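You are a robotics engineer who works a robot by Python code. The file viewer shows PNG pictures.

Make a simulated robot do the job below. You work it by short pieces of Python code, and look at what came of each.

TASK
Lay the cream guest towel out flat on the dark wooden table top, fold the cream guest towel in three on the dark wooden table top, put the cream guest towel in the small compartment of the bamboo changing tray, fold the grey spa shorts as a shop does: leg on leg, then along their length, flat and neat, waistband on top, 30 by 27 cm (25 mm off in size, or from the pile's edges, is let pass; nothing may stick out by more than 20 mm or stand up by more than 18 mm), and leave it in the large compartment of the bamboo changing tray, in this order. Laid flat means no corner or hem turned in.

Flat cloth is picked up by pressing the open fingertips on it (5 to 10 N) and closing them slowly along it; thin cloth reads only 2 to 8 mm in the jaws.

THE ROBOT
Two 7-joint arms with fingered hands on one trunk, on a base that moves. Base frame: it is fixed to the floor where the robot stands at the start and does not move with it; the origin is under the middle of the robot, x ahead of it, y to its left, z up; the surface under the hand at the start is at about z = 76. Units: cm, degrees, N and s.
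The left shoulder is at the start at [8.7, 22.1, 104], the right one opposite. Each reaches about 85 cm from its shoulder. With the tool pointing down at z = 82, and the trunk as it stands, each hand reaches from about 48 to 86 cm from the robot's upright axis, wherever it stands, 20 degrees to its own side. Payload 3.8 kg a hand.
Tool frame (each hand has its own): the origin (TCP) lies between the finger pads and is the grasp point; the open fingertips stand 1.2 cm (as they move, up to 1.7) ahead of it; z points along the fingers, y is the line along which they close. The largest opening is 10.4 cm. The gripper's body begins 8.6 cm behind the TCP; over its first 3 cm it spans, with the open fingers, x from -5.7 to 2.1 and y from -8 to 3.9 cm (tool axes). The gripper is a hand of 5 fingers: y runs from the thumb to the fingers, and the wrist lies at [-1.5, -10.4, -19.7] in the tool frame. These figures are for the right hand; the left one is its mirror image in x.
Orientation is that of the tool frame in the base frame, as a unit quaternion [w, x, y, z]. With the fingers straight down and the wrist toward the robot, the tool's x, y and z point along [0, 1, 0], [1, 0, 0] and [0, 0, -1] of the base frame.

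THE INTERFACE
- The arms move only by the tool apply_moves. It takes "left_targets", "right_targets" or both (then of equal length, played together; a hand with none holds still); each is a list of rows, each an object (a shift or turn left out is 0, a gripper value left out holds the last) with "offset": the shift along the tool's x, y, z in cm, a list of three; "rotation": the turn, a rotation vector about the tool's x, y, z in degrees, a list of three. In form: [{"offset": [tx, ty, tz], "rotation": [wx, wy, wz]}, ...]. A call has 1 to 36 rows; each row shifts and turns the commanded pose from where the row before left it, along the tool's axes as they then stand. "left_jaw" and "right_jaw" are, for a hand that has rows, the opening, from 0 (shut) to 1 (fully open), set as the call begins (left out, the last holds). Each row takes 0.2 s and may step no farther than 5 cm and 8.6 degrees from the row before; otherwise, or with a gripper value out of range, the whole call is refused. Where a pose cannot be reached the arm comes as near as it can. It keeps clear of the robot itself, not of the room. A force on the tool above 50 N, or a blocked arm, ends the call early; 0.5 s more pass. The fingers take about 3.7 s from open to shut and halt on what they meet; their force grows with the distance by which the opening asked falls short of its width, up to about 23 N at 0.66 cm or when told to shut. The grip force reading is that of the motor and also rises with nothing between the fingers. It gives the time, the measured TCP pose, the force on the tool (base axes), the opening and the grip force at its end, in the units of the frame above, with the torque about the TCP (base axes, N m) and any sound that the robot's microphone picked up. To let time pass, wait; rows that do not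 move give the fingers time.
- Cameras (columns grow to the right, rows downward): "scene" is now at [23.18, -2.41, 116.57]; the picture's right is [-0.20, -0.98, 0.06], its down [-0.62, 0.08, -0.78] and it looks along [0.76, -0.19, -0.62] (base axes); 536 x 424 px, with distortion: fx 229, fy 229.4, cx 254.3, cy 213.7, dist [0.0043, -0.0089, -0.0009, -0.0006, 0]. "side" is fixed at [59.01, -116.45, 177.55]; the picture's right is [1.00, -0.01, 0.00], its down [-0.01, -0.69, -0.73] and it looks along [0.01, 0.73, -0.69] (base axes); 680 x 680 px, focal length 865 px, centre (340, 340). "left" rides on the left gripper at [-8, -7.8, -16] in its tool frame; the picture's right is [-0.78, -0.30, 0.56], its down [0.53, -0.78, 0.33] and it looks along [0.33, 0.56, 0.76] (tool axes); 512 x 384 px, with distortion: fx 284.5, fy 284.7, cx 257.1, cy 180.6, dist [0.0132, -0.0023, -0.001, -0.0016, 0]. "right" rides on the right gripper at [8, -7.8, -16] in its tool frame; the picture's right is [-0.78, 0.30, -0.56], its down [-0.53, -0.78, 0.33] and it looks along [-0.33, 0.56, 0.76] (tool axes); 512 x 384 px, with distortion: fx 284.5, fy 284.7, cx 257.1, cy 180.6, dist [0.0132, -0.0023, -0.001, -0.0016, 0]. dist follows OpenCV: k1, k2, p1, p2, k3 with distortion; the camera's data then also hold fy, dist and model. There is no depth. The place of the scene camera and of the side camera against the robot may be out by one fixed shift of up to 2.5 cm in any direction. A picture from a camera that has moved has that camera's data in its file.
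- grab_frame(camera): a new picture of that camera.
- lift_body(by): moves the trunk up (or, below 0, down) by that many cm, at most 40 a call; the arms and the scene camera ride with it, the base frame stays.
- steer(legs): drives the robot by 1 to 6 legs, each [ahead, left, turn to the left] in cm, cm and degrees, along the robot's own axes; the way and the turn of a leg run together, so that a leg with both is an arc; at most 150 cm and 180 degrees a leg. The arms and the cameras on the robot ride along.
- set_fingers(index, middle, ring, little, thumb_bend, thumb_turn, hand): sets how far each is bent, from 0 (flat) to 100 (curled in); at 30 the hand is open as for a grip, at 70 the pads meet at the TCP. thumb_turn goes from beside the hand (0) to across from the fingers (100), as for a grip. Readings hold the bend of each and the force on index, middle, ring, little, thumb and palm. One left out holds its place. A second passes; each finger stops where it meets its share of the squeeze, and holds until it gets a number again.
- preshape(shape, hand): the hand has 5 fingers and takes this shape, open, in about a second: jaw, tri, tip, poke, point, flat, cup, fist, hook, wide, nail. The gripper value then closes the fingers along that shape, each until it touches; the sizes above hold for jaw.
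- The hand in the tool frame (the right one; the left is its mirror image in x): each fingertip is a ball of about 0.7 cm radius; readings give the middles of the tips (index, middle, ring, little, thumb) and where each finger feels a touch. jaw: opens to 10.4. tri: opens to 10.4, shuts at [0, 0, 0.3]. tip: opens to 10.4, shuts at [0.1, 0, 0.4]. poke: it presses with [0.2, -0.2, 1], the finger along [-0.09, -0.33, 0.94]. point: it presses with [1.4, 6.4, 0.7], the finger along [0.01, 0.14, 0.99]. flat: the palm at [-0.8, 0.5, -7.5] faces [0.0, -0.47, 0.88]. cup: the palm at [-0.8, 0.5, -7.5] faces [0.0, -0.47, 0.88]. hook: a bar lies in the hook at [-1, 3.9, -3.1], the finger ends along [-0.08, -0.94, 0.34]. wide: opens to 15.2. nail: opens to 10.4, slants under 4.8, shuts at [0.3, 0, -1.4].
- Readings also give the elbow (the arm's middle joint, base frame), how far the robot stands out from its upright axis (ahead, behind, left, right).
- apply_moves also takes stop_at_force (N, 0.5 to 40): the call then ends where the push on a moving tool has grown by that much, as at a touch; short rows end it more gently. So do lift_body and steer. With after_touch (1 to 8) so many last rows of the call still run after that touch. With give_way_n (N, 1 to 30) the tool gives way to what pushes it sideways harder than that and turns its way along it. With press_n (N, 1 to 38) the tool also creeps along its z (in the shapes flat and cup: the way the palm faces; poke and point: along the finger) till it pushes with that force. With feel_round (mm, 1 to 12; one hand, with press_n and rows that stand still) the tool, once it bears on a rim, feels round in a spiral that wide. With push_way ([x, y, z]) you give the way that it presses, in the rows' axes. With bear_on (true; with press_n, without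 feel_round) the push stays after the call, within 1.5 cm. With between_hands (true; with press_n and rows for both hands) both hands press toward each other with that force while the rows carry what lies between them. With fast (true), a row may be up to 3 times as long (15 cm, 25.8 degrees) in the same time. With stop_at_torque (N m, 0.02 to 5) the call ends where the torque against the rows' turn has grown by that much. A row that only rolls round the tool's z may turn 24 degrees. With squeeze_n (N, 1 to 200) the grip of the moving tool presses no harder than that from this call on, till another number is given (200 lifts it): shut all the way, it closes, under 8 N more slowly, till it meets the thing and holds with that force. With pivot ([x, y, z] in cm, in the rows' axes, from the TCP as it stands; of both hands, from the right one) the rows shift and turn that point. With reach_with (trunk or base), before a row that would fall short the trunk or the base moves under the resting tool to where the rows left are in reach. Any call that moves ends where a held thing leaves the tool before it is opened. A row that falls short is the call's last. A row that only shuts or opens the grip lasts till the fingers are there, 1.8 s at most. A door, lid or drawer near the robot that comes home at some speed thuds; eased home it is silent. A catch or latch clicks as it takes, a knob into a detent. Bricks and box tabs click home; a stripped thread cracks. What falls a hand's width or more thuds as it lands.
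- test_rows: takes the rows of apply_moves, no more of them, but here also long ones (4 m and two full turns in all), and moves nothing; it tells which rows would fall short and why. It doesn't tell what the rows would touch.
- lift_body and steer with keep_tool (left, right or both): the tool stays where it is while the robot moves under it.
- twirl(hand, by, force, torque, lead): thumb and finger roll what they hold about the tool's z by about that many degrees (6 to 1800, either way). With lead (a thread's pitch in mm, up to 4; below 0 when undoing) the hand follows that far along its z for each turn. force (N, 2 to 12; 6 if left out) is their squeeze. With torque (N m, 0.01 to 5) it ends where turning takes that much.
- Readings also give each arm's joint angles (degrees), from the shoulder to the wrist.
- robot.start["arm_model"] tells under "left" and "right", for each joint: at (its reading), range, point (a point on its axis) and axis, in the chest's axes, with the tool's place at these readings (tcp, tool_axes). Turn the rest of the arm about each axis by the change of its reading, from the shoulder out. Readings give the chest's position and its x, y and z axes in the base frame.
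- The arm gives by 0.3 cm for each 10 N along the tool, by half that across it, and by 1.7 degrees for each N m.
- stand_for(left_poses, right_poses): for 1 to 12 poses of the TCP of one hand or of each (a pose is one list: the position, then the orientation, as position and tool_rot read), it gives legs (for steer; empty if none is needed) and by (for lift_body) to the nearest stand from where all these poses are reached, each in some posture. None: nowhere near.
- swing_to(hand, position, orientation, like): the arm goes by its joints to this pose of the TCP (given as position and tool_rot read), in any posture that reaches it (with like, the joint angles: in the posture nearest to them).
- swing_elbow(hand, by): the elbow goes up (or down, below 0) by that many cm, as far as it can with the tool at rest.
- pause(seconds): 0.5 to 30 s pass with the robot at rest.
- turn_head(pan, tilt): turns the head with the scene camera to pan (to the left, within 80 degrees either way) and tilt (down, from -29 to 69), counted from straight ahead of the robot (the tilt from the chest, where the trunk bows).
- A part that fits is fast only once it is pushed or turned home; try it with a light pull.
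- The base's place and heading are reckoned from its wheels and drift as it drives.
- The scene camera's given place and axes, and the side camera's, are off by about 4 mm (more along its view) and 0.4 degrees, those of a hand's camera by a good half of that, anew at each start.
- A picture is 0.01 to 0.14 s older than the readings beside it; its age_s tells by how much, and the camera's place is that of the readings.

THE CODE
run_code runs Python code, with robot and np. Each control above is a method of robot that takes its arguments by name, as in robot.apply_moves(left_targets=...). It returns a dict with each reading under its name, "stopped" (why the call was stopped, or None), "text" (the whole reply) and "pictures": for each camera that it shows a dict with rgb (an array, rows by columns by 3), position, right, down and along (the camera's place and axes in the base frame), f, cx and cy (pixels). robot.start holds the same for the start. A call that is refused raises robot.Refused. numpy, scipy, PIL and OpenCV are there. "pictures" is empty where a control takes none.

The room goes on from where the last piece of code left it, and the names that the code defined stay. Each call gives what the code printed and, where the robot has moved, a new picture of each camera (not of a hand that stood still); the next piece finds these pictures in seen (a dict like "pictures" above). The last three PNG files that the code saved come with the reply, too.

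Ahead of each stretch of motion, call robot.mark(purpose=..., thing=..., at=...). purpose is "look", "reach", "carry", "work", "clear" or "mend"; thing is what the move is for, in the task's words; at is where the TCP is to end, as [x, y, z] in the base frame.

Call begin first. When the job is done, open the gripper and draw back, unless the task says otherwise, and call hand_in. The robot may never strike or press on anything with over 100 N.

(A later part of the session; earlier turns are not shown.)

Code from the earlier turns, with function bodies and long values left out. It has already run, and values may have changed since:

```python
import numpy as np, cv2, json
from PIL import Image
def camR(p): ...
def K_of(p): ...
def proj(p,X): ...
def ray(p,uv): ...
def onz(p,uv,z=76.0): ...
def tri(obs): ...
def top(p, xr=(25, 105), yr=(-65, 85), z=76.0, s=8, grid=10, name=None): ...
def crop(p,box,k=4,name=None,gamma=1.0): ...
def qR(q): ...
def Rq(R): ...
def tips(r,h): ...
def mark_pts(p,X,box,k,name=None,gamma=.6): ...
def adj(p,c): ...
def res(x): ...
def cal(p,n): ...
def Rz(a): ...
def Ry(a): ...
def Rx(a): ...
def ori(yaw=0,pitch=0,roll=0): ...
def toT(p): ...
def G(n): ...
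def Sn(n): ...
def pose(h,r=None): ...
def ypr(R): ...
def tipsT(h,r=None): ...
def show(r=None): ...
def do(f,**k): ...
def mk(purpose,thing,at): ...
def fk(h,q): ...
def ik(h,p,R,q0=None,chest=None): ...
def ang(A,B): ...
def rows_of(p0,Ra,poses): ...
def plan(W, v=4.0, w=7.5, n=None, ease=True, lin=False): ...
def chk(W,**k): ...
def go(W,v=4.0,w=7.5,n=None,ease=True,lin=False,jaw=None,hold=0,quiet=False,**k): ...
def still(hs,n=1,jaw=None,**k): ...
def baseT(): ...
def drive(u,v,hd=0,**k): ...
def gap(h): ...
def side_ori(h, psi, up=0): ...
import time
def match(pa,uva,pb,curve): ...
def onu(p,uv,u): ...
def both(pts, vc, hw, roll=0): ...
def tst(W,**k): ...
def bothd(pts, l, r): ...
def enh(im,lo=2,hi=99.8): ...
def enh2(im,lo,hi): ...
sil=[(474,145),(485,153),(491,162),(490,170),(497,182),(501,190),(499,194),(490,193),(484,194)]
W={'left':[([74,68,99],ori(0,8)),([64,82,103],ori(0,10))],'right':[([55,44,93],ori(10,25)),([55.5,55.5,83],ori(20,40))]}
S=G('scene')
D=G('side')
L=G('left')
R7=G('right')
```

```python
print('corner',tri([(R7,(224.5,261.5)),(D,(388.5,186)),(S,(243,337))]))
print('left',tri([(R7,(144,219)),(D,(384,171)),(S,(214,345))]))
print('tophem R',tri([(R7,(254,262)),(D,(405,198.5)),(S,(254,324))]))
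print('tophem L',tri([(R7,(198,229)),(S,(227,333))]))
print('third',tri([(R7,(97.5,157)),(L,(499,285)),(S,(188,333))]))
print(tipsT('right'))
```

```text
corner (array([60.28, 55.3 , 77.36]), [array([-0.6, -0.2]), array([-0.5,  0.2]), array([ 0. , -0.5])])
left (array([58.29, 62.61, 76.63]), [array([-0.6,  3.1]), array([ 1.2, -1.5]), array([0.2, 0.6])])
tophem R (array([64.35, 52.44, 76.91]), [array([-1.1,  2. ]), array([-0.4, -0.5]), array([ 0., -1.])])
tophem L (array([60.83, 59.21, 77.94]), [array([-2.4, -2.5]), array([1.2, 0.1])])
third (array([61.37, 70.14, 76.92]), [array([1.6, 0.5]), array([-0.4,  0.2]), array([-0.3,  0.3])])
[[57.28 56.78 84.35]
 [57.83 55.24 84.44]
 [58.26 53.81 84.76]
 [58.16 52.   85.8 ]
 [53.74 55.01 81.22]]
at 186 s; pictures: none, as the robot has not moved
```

```python
mk('reach','grey spa shorts',[61.8,57.5,78])
go({'right':[([59.5,56.6,81.5],ori(20,28)),([61.0,57.2,78.5],ori(20,20))]},v=2,jaw={'right':.46},quiet=True)
go({'right':[([61.8,57.5,78.0],ori(20,28))]},n=7,ease=False,hold=4,jaw={'right':0}); print(gap('right'))
W={'right':[([63,55,90],ori(15,20)),([65,48,110],ori(5,15))]}
mk('work','grey spa shorts',[65,48,110])
if gap('right')[0]>0.8: go(W,v=3); print(gap('right'))
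```

```text
t 190.1 stopped None base [22.81, 47.3, -13.7] chest [ 10.55  51.01 120.94]
  left [ 64.06  82.01 103.04] ypr [-0.28  9.8   0.04] F [ 0.43 -0.93  0.1 ] open 4.18 grip 0.0 ff [0.0, 0.0, 0.1, 0.1, 0.0, 0.0] q [26.6, 48.3, -5.0, 117.6, 40.1, -81.6, 23.4]
  right [61.77 57.59 77.97] ypr [19.91 27.86  0.08] F [-0.51 -0.43  0.4 ] open 0.0 grip 15.5 ff [0.0, 0.0, 0.0, 0.0, 0.0, 0.0] q [16.0, 9.7, -48.1, 91.2, -28.3, -37.8, 49.0]
  err {'right': [-0.03, 0.09, -0.03]}
[0.96 0.98 0.86]
t 193.4 stopped None base [22.81, 47.3, -13.7] chest [ 10.56  51.03 120.98]
  left [ 64.07  82.01 103.02] ypr [-0.28  9.8   0.04] F [ 0.7  -0.76  0.1 ] open 4.18 grip 0.0 ff [0.1, 0.0, 0.1, 0.1, 0.0, 0.0] q [26.5, 48.2, -5.0, 117.6, 40.1, -81.5, 23.4]
  right [ 64.96  48.1  109.99] ypr [ 5.28 14.93 -0.31] F [ 0.02 -0.1  -0.5 ] open 0.0 grip 3.3 ff [0.0, 0.0, 0.0, 0.1, 0.0, 0.0] q [54.5, 12.3, -37.8, 112.7, 11.7, -100.7, 37.8]
  err {'right': [-0.04, 0.1, -0.01]}
[0.62 0.78 0.77]
at 193 s; pictures: scene, right, side
```

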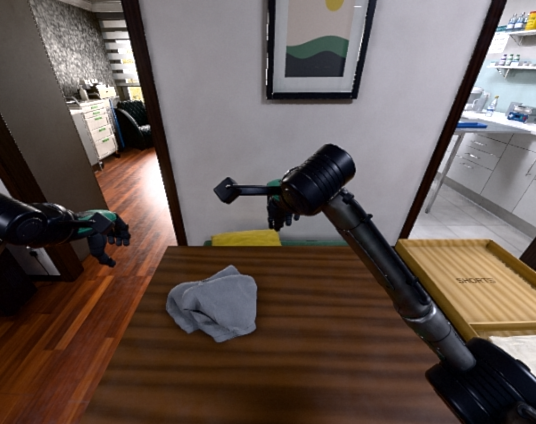

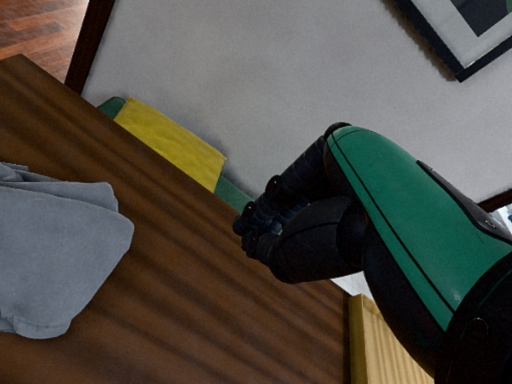

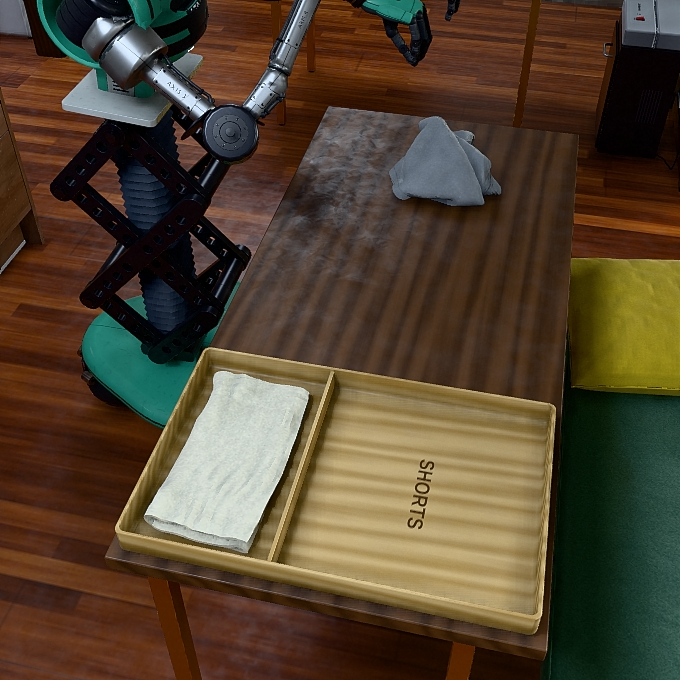

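```python
S=G('scene');D=G('side');L=G('left');R8=G('right')
Image.fromarray(enh2(crop(S,(160,255,265,352),9),20,170)).save('a.png')
Image.fromarray(enh2(crop(D,(378,103,510,213),8),30,160)).save('b.png')
Image.fromarray(enh2(crop(R8,(0,155,145,345),5),10,140)).save('c.png')
```

```text
at 195 s; pictures: a.png, b.png, c.png
```

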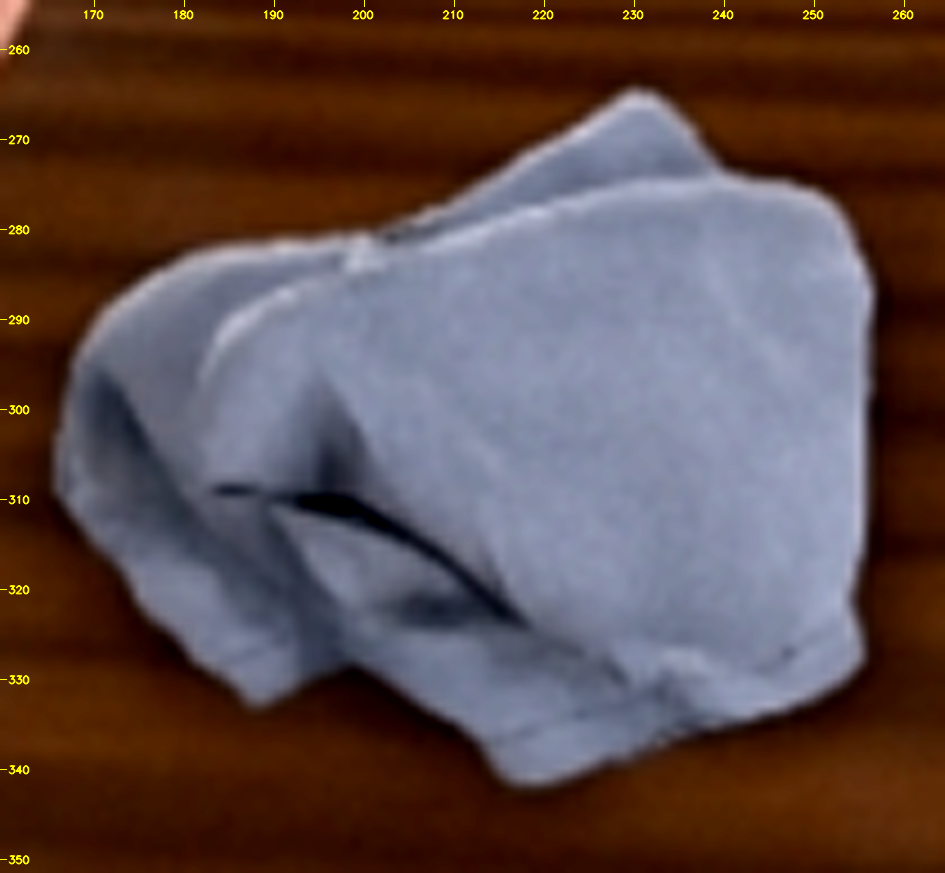

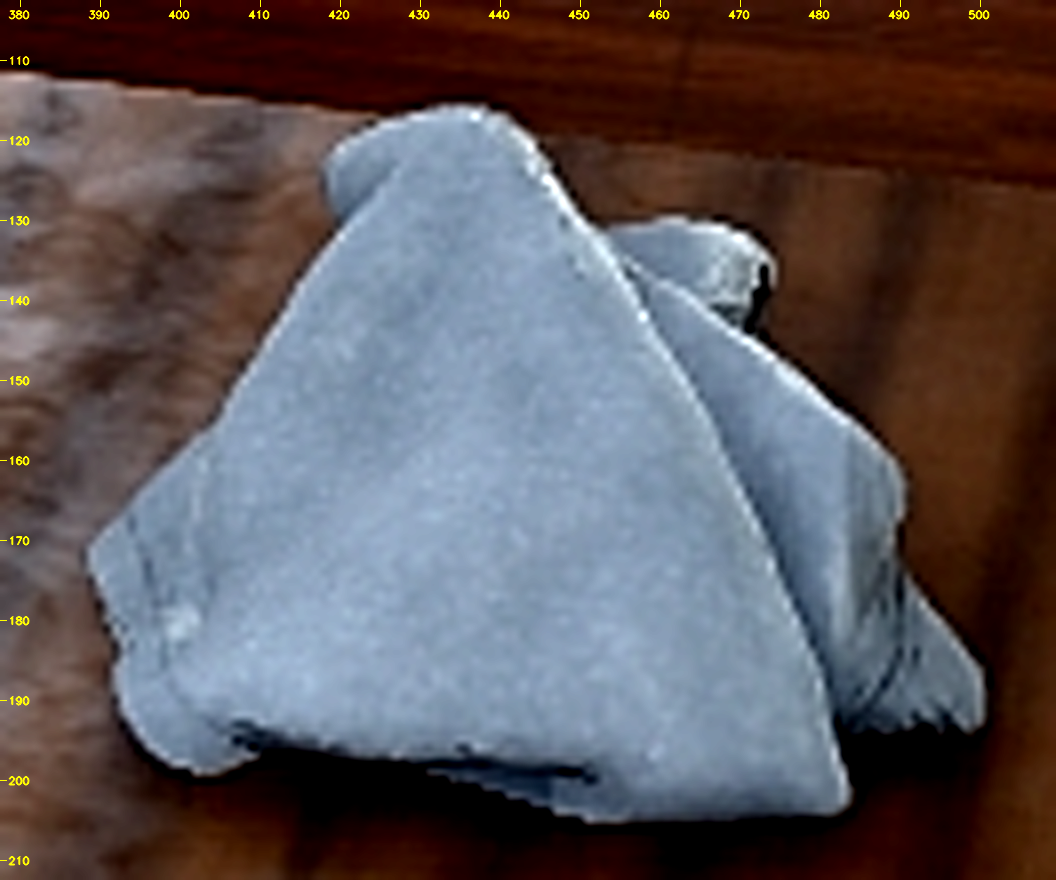

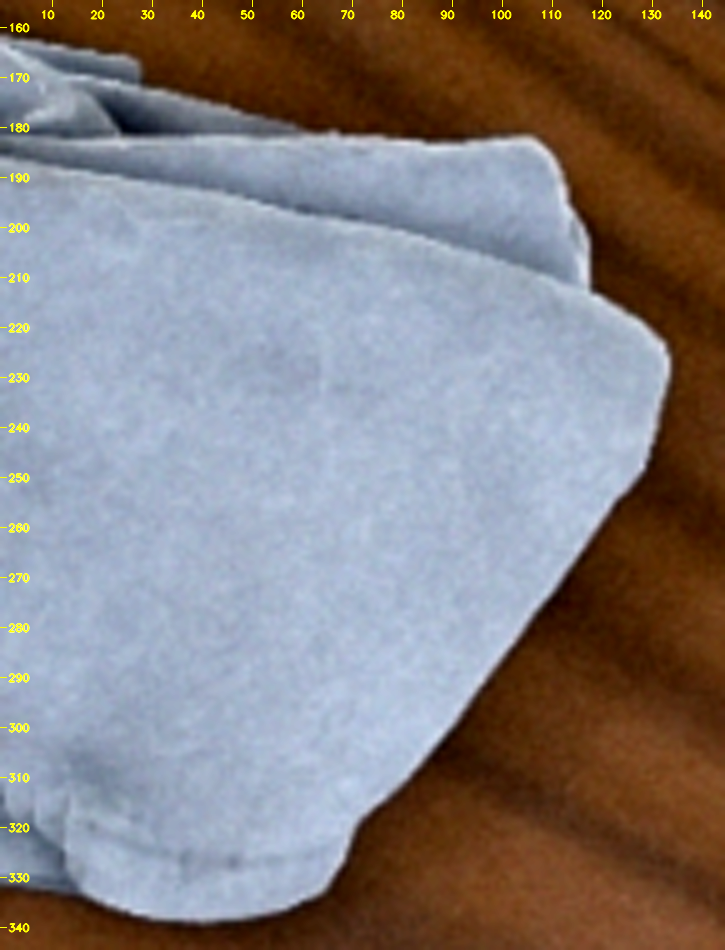

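```python
mk('mend','grey spa shorts',[64.3,56.8,77.6])
go({'right':[([64,55,92],ori(15,8)),([64.3,56.8,79.0],ori(20,4))]},v=3.5,jaw={'right':.62},quiet=True)
still(['right'],5,press_n=7); show()
still(['right'],13,jaw={'right':0},press_n=7); show(); print(gap('right'))
Image.fromarray(enh2(crop(G('right'),(130,130,330,330),4),5,130)).save('a.png')
```

```text
t 199.6 stopped None base [22.81, 47.3, -13.8] chest [ 10.51  51.   121.01]
  left [ 64.02  82.   103.05] ypr [-0.29  9.87  0.13] F [ 0.48 -0.71  0.1 ] open 4.18 grip 0.1 ff [0.0, 0.0, 0.0, 0.1, 0.1, 0.1] q [26.4, 48.2, -5.1, 117.6, 40.1, -81.5, 23.4]
  right [64.46 56.87 78.82] ypr [19.74  4.72  0.23] F [-0.32  0.03  4.6 ] open 6.32 grip 0.1 ff [0.0, 0.0, 0.0, 0.0, 0.0, 0.1] q [38.9, 9.9, -56.4, 82.1, 9.1, -59.8, 38.2]
t 205.4 stopped None base [22.81, 47.3, -13.7] chest [ 10.52  50.99 121.01]
  left [ 64.02  81.99 103.06] ypr [-0.29  9.87  0.13] F [ 0.48 -0.71  0.1 ] open 4.18 grip 0.1 ff [0.0, 0.0, 0.0, 0.0, 0.1, 0.1] q [26.5, 48.2, -5.1, 117.6, 40.1, -81.5, 23.4]
  right [64.56 56.84 78.01] ypr [19.74  4.63  0.15] F [ 0.77 -0.64  6.6 ] open 0.0 grip 22.7 ff [0.0, 0.1, 0.1, 0.0, 0.1, 0.1] q [38.7, 9.5, -56.5, 80.6, 8.8, -58.6, 38.1]
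[1.68 1.65 1.15]
at 206 s; pictures: scene, right, side, a.png
```

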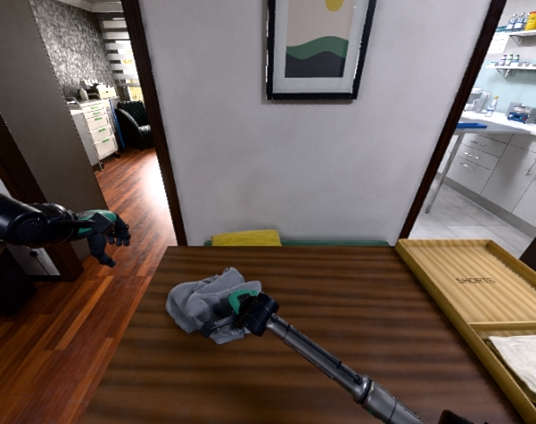

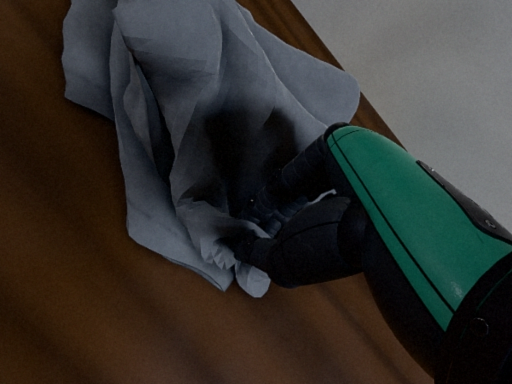

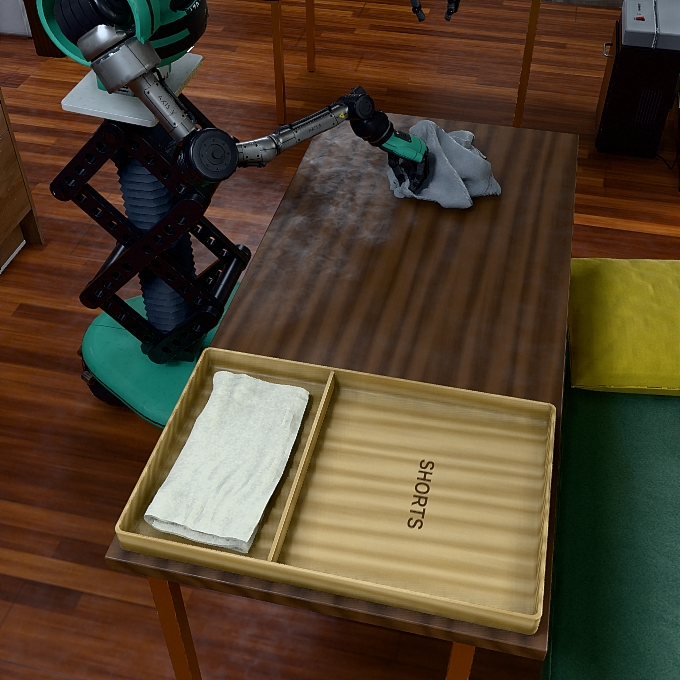

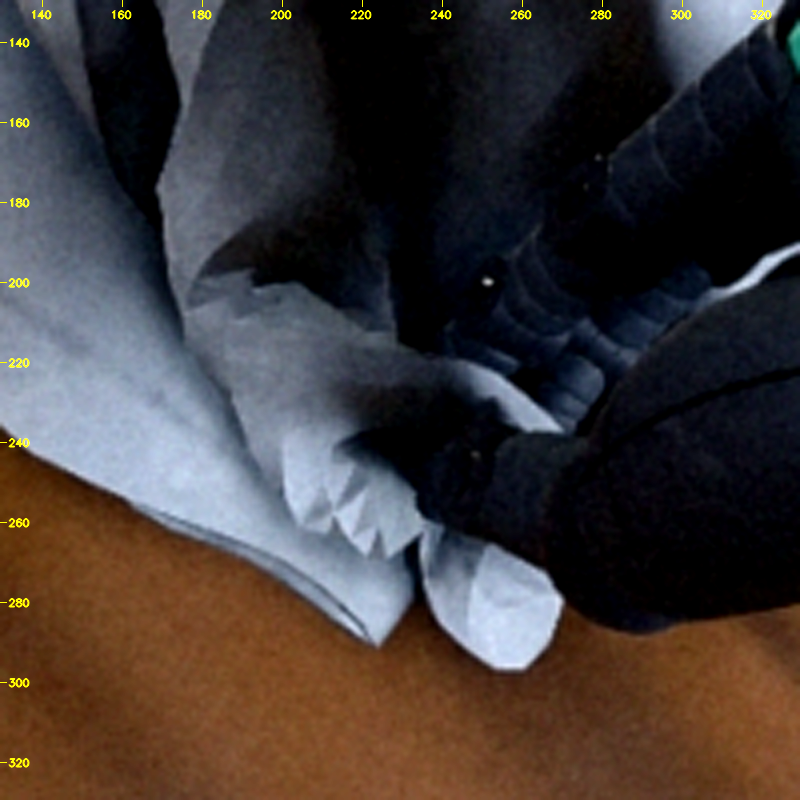

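```python
mk('work','grey spa shorts',[68,46,135])
W={'right':[([65,55,92],ori(15,6)),([67,50,112],ori(8,15)),([68,46,135],ori(0,25))]}
if tst(W,v=3): go(W,v=3); print(gap('right'))
time.sleep(2)
S=G('scene');D=G('side');L=G('left');R8=G('right')
a=enh2(crop(S,(225,60,365,360),3),20,170); b=enh2(crop(D,(350,0,500,300),3),30,160)
Image.fromarray(np.hstack([a,b])).save('a.png')
```

```text
22 every row is in reach
right 
t 210.6 stopped None base [22.81, 47.3, -13.7] chest [ 10.61  51.01 120.87]
  left [ 64.05  81.99 102.99] ypr [-0.28  9.8   0.04] F [ 0.38 -1.14  0.  ] open 4.18 grip 0.0 ff [0.0, 0.0, 0.0, 0.0, 0.0, 0.0] q [26.7, 48.3, -5.0, 117.6, 40.2, -81.7, 23.4]
  right [ 68.3   46.24 134.61] ypr [ 0.   24.8  -0.28] F [ 0.48 -0.71 -2.8 ] open 0.0 grip 23.3 ff [0.0, 0.0, 0.0, 0.0, 0.0, 0.0] q [96.7, 13.4, -42.4, 90.0, 30.0, -103.8, 42.2]
  err {'right': [0.3, 0.24, -0.39]}
[1.55 1.63 0.97]
at 213 s; pictures: scene, right, side, a.png
```

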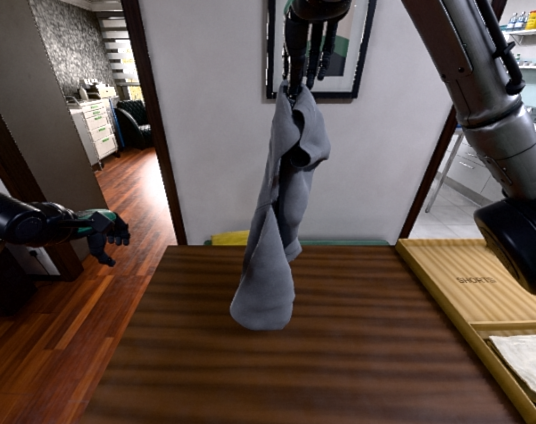

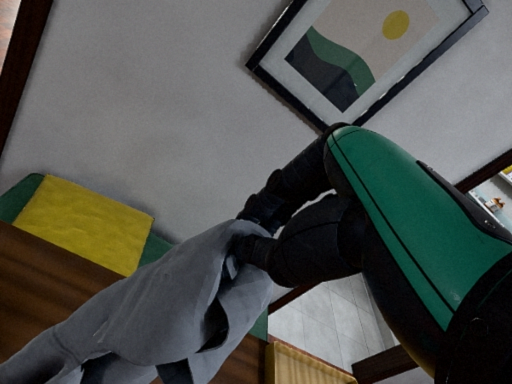

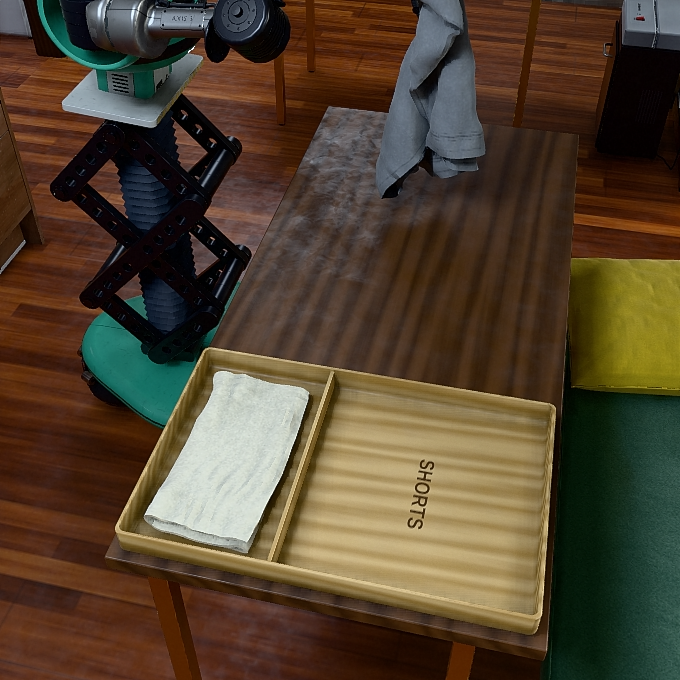

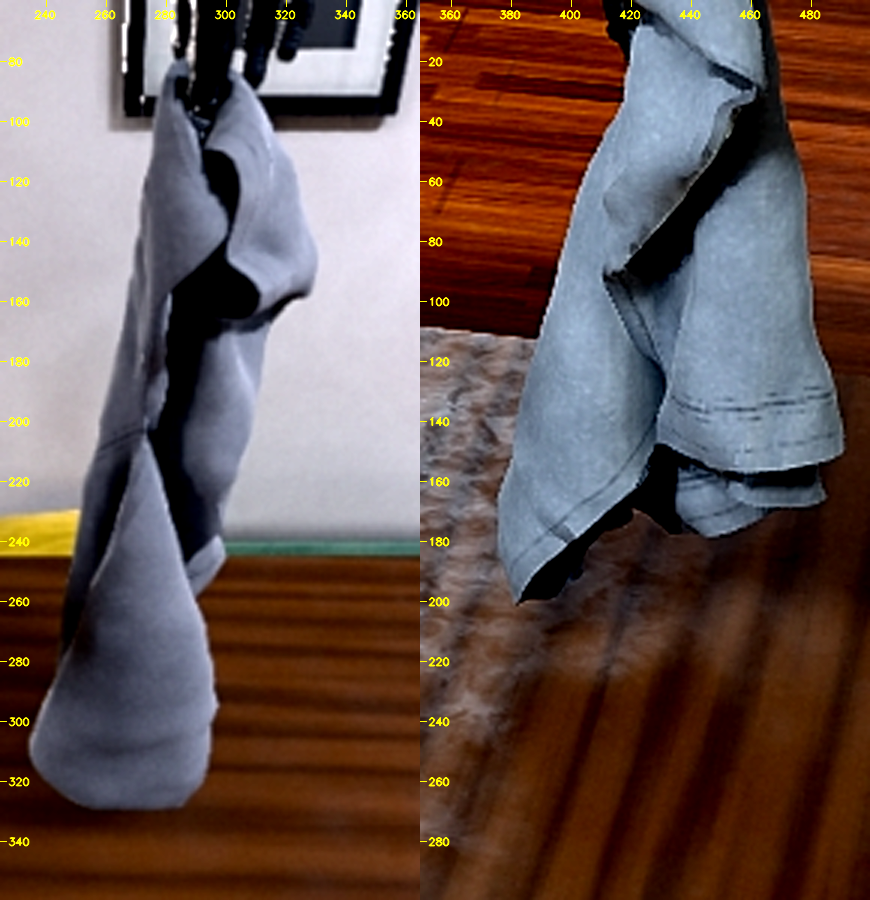

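```python
S=G('scene');D=G('side');L=G('left');R8=G('right')
Image.fromarray(enh2(crop(D,(365,0,500,210),5),15,150)).save('a.png')
Image.fromarray(enh2(crop(S,(220,75,340,340),4),10,150)).save('b.png')
Image.fromarray(L['rgb']).resize((1024,768),Image.BICUBIC).save('c.png')
```

```text
at 217 s; pictures: a.png, b.png, c.png
```

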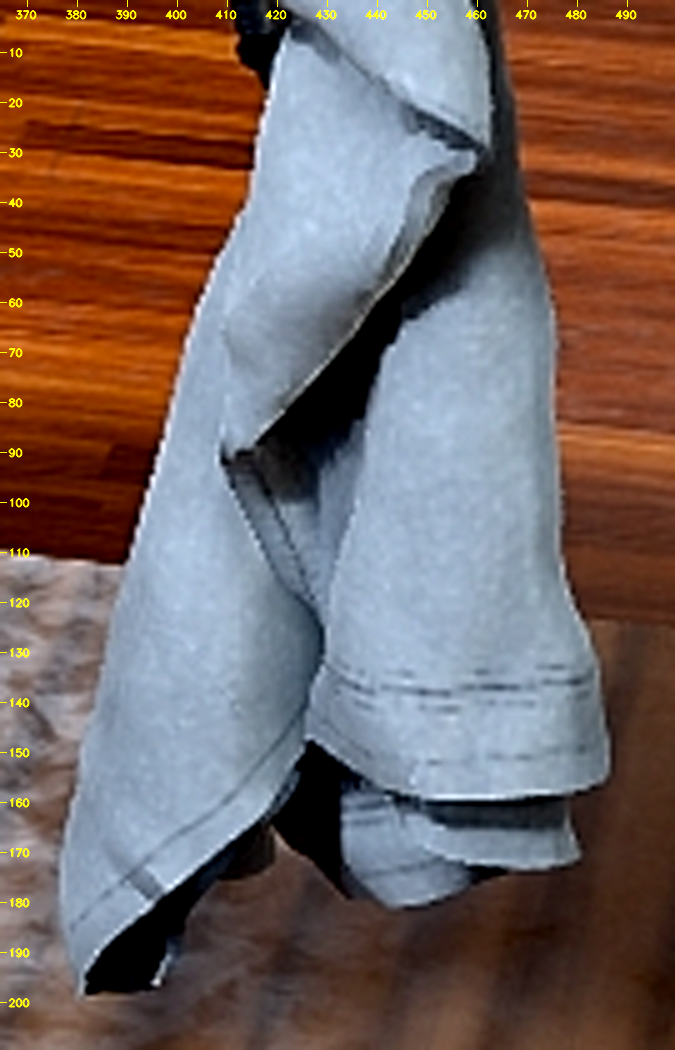

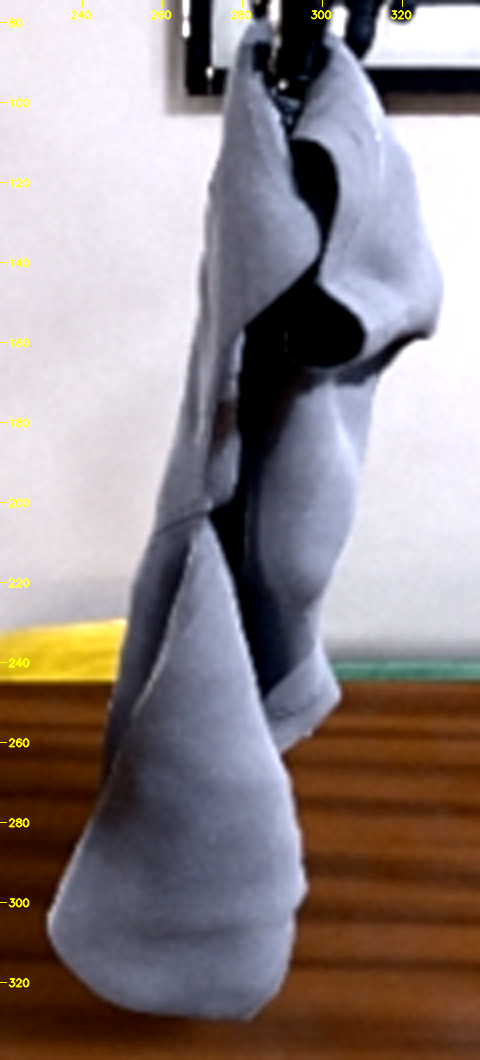

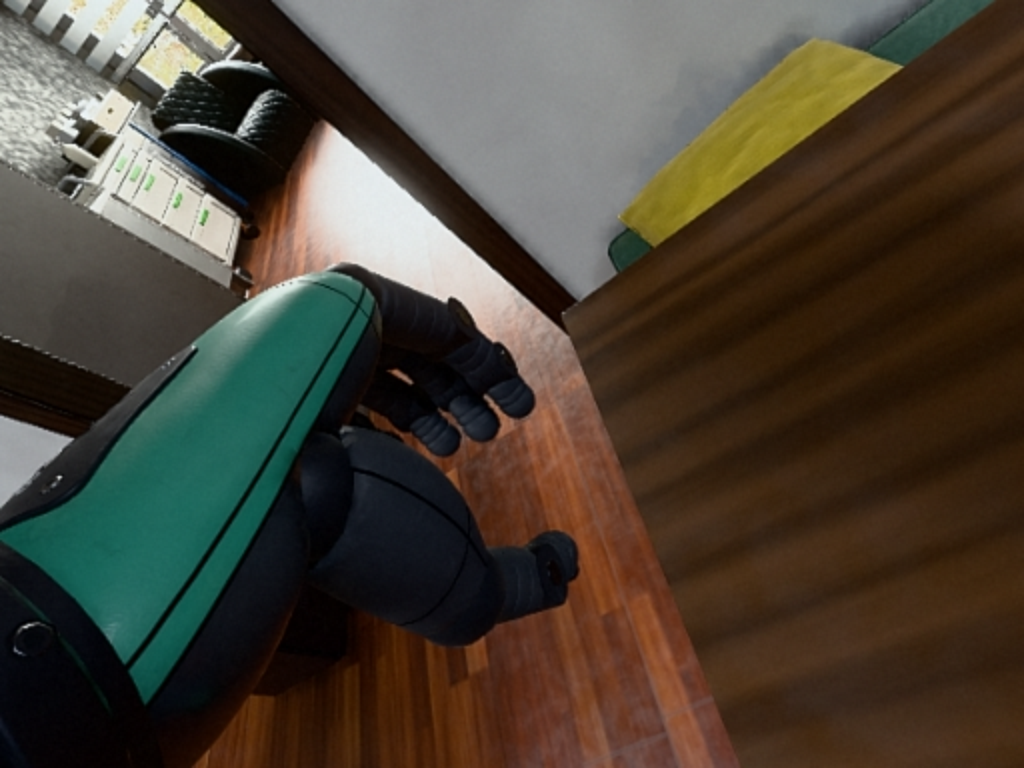

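```python
W={'right':[([68,44,137],ori(85,25))],'left':[([64,68,95],side_ori('left',-70,-10))]}
if tst(W,v=3,w=6):
    mk('reach','grey spa shorts',[64,68,95])
    go(W,v=3,w=6,jaw={'left':.45}); print(gap('right'))
    time.sleep(3)
    S=G('scene');D=G('side');L=G('left')
    a=enh2(crop(S,(215,60,365,360),3),10,150); b=enh2(crop(D,(350,0,500,300),3),15,150)
    Image.fromarray(np.hstack([a,b])).save('a.png'); Image.fromarray(enh2(crop(L,(230,0,512,300),3),20,190)).save('b.png')
```

```text
17 every row is in reach
left 
t 224.6 stopped None base [22.81, 47.3, -13.8] chest [ 10.6   50.97 120.98]
  left [64.12 68.   95.03] ypr [ 20.11   0.06 -79.95] F [ 0.62 -3.45  0.5 ] open 4.64 grip 0.1 ff [0.0, 0.0, 0.0, 0.0, 0.0, 0.0] q [-0.3, 13.8, 7.6, 106.9, 75.8, -41.1, 24.5]
  right [ 68.09  43.94 136.97] ypr [85.13 25.08  0.44] F [-0.24  0.15 -1.6 ] open 0.0 grip 23.1 ff [0.0, 0.1, 0.0, 0.0, 0.0, 0.1] q [108.8, 9.3, -23.3, 30.8, 91.0, -102.0, -48.1]
  err {'right': [0.09, -0.06, -0.03], 'left': [0.12, -0.0, 0.03]}
[1.67 1.66 1.  ]
at 228 s; pictures: scene, right, left, side, a.png, b.png
```

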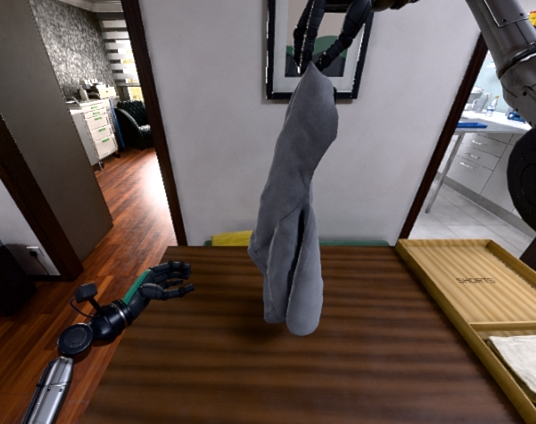

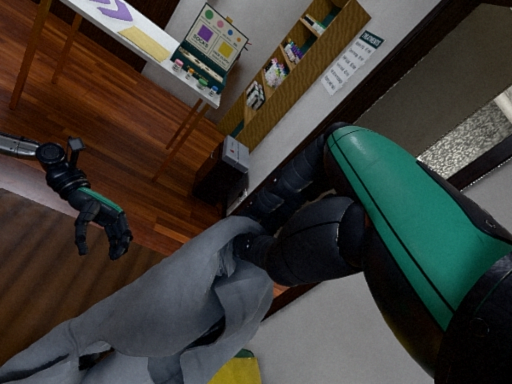

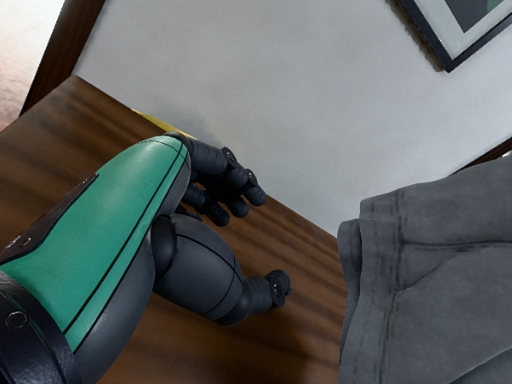

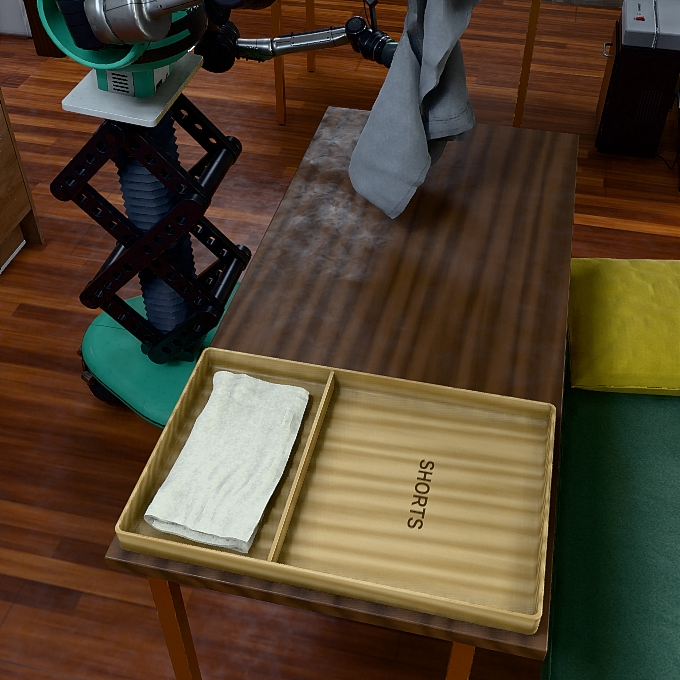

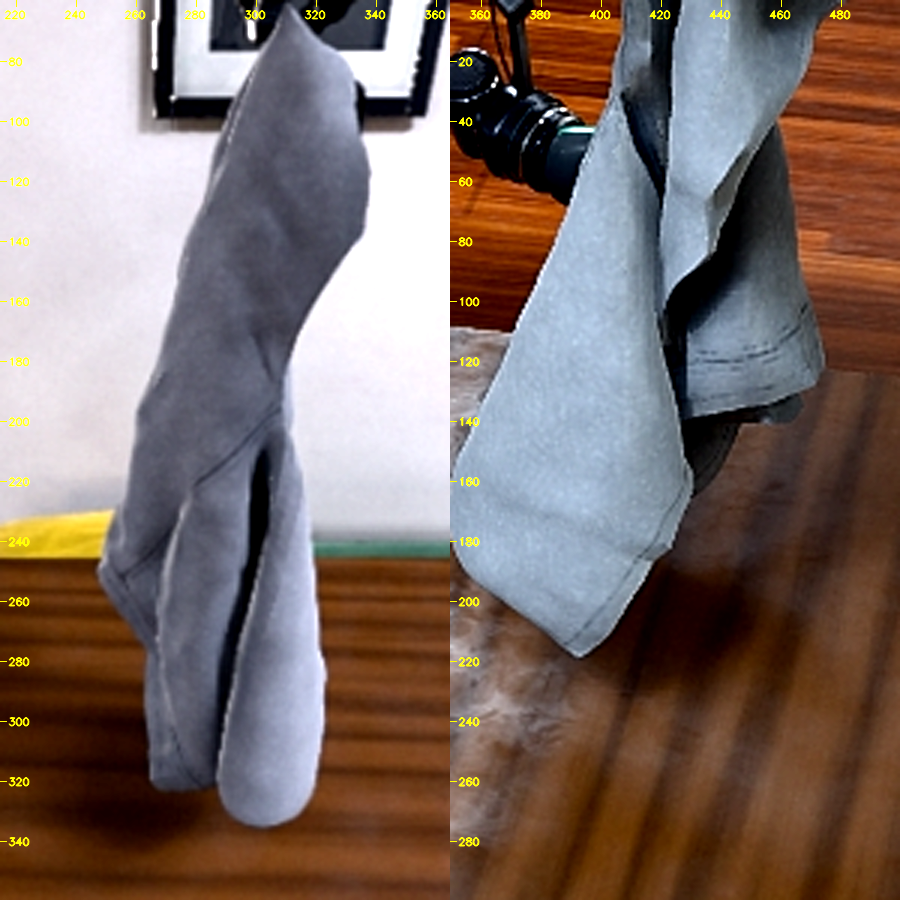

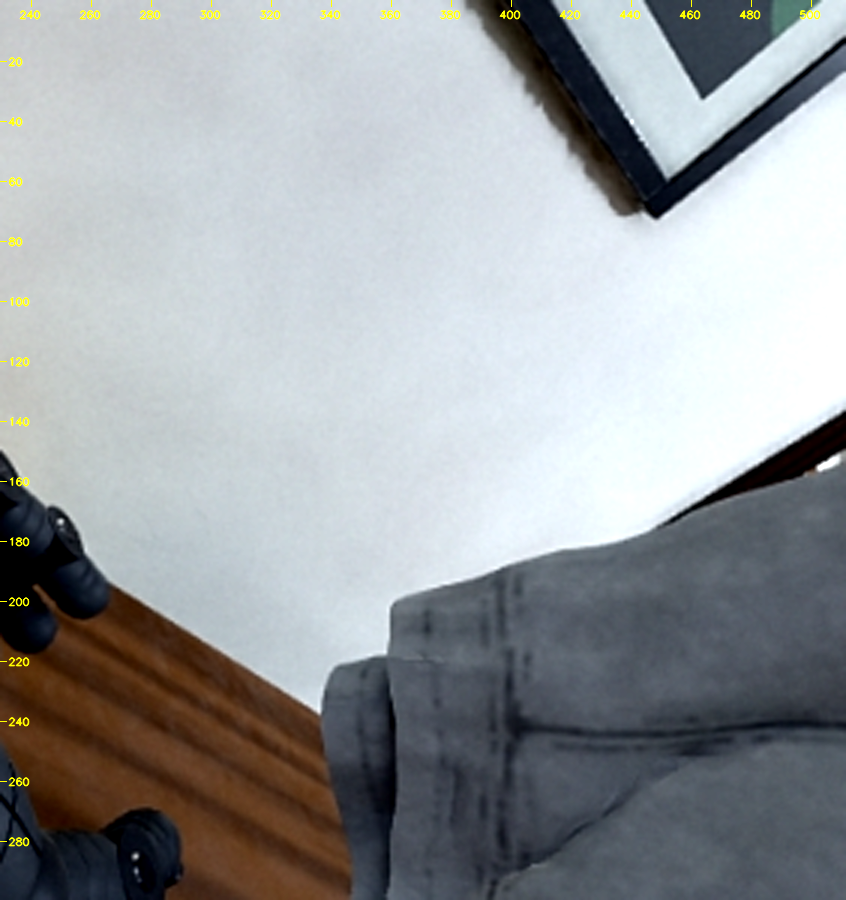

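```python
show()
S=G('scene');D=G('side');L=G('left')
Image.fromarray(enh2(crop(L,(320,150,512,384),4),50,140)).save('a.png')
Image.fromarray(enh2(crop(S,(235,170,335,345),6),15,130)).save('b.png')
Image.fromarray(enh2(crop(D,(400,70,490,190),8),10,130)).save('c.png')
```

```text
t 224.6 stopped None base [22.81, 47.3, -13.8] chest [ 10.6   50.97 120.98]
  left [64.12 68.   95.03] ypr [ 20.11   0.06 -79.95] F [ 0.62 -3.45  0.5 ] open 4.64 grip 0.1 ff [0.0, 0.0, 0.0, 0.0, 0.0, 0.0] q [-0.3, 13.8, 7.6, 106.9, 75.8, -41.1, 24.5]
  right [ 68.09  43.94 136.97] ypr [85.13 25.08  0.44] F [-0.24  0.15 -1.6 ] open 0.0 grip 23.1 ff [0.0, 0.1, 0.0, 0.0, 0.0, 0.1] q [108.8, 9.3, -23.3, 30.8, 91.0, -102.0, -48.1]
at 228 s; pictures: a.png, b.png, c.png
```

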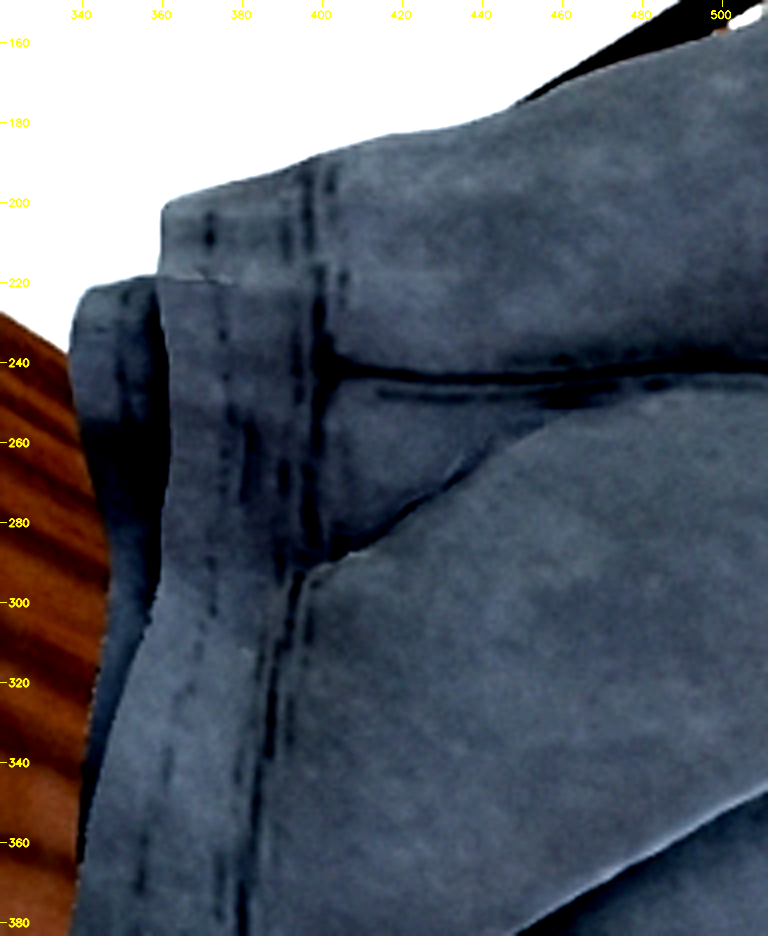

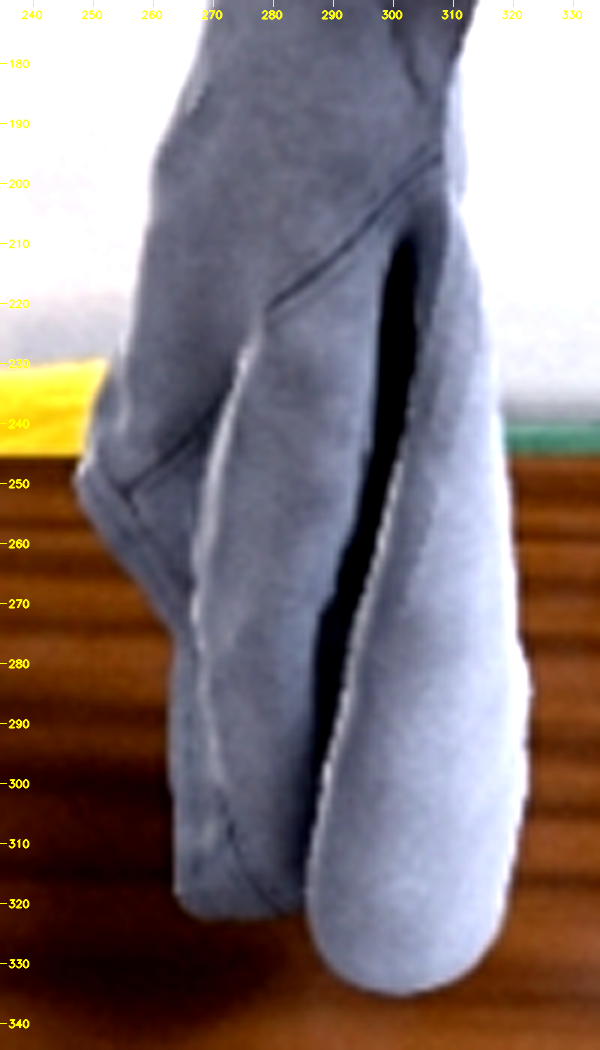

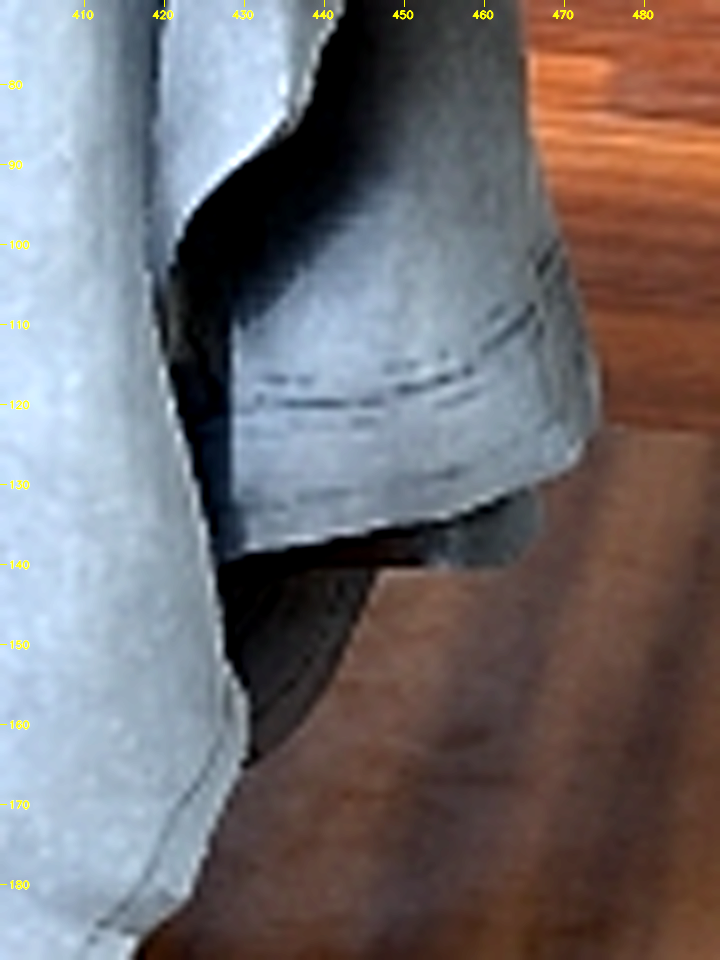

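```python
print('centre',tri([(S,(256,252)),(L,(400,241))]))
top_edge=[(247,249),(255,262),(263,276),(263,300),(264,320)]
for u in [(360,240),(360,300),(345,340),(338,380)]: print(u,match(L,u,S,top_edge))
r=ray(S,(265,321))[0]; o=S['position']
for uu in (56,58,60,62,64): X=o+r*(uu-o[0])/r[0]; print(X,proj(D,X),proj(L,X))
print('leg low',tri([(S,(302,335)),(D,(352,180))]))
print('crotch',tri([(S,(309,196)),(D,(407,30))]))
```

```text
centre (array([69.17, 51.99, 98.68]), [array([-0. , -0.1]), array([-0.1,  0.1])])
(360, 240) (array([70.97, 52.96, 95.22]), array([252.15, 257.36]))
(360, 300) (array([66.49, 50.2 , 91.56]), array([263.  , 280.58]))
(345, 340) (array([63.4 , 50.22, 88.5 ]), array([263.  , 298.91]))
(338, 380) (array([60.37, 50.1 , 86.5 ]), array([263.74, 314.77]))
[56.   50.07 90.76] [[364.61 139.97]] [[394.38 429.68]]
[58.   49.91 87.69] [[373.93 155.28]] [[356.46 407.28]]
[60.   49.76 84.62] [[383.06 170.3 ]] [[326.41 389.56]]
[62.   49.6  81.56] [[392.02 185.02]] [[302.   375.19]]
[64.   49.44 78.49] [[400.81 199.47]] [[281.78 363.31]]
leg low (array([55.35, 41.78, 86.67]), [array([-0.1, -0.2]), array([-0.1,  0. ])])
crotch (array([ 64.11,  42.4 , 116.96]), [array([-0.5, -1.1]), array([-0.7,  1.1])])
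at 228 s; pictures: none, as the robot has not moved
```

```python
show()
sc=G('scene'); sd=G('side'); lf=G('left'); rt=G('right')
from PIL import Image
Image.fromarray(sc['rgb']).resize((1072,848),Image.LANCZOS).save('a.png')
Image.fromarray(sd['rgb']).save('b.png')
Image.fromarray(lf['rgb']).resize((1024,768),Image.LANCZOS).save('c.png')
```

```text
t 224.6 stopped None base [22.81, 47.3, -13.8] chest [ 10.6   50.97 120.98]
  left [64.12 68.   95.03] ypr [ 20.11   0.06 -79.95] F [ 0.62 -3.45  0.5 ] open 4.64 grip 0.1 ff [0.0, 0.0, 0.0, 0.0, 0.0, 0.0] q [-0.3, 13.8, 7.6, 106.9, 75.8, -41.1, 24.5]
  right [ 68.09  43.94 136.97] ypr [85.13 25.08  0.44] F [-0.24  0.15 -1.6 ] open 0.0 grip 23.1 ff [0.0, 0.1, 0.0, 0.0, 0.0, 0.1] q [108.8, 9.3, -23.3, 30.8, 91.0, -102.0, -48.1]
at 228 s; pictures: a.png, b.png, c.png
```

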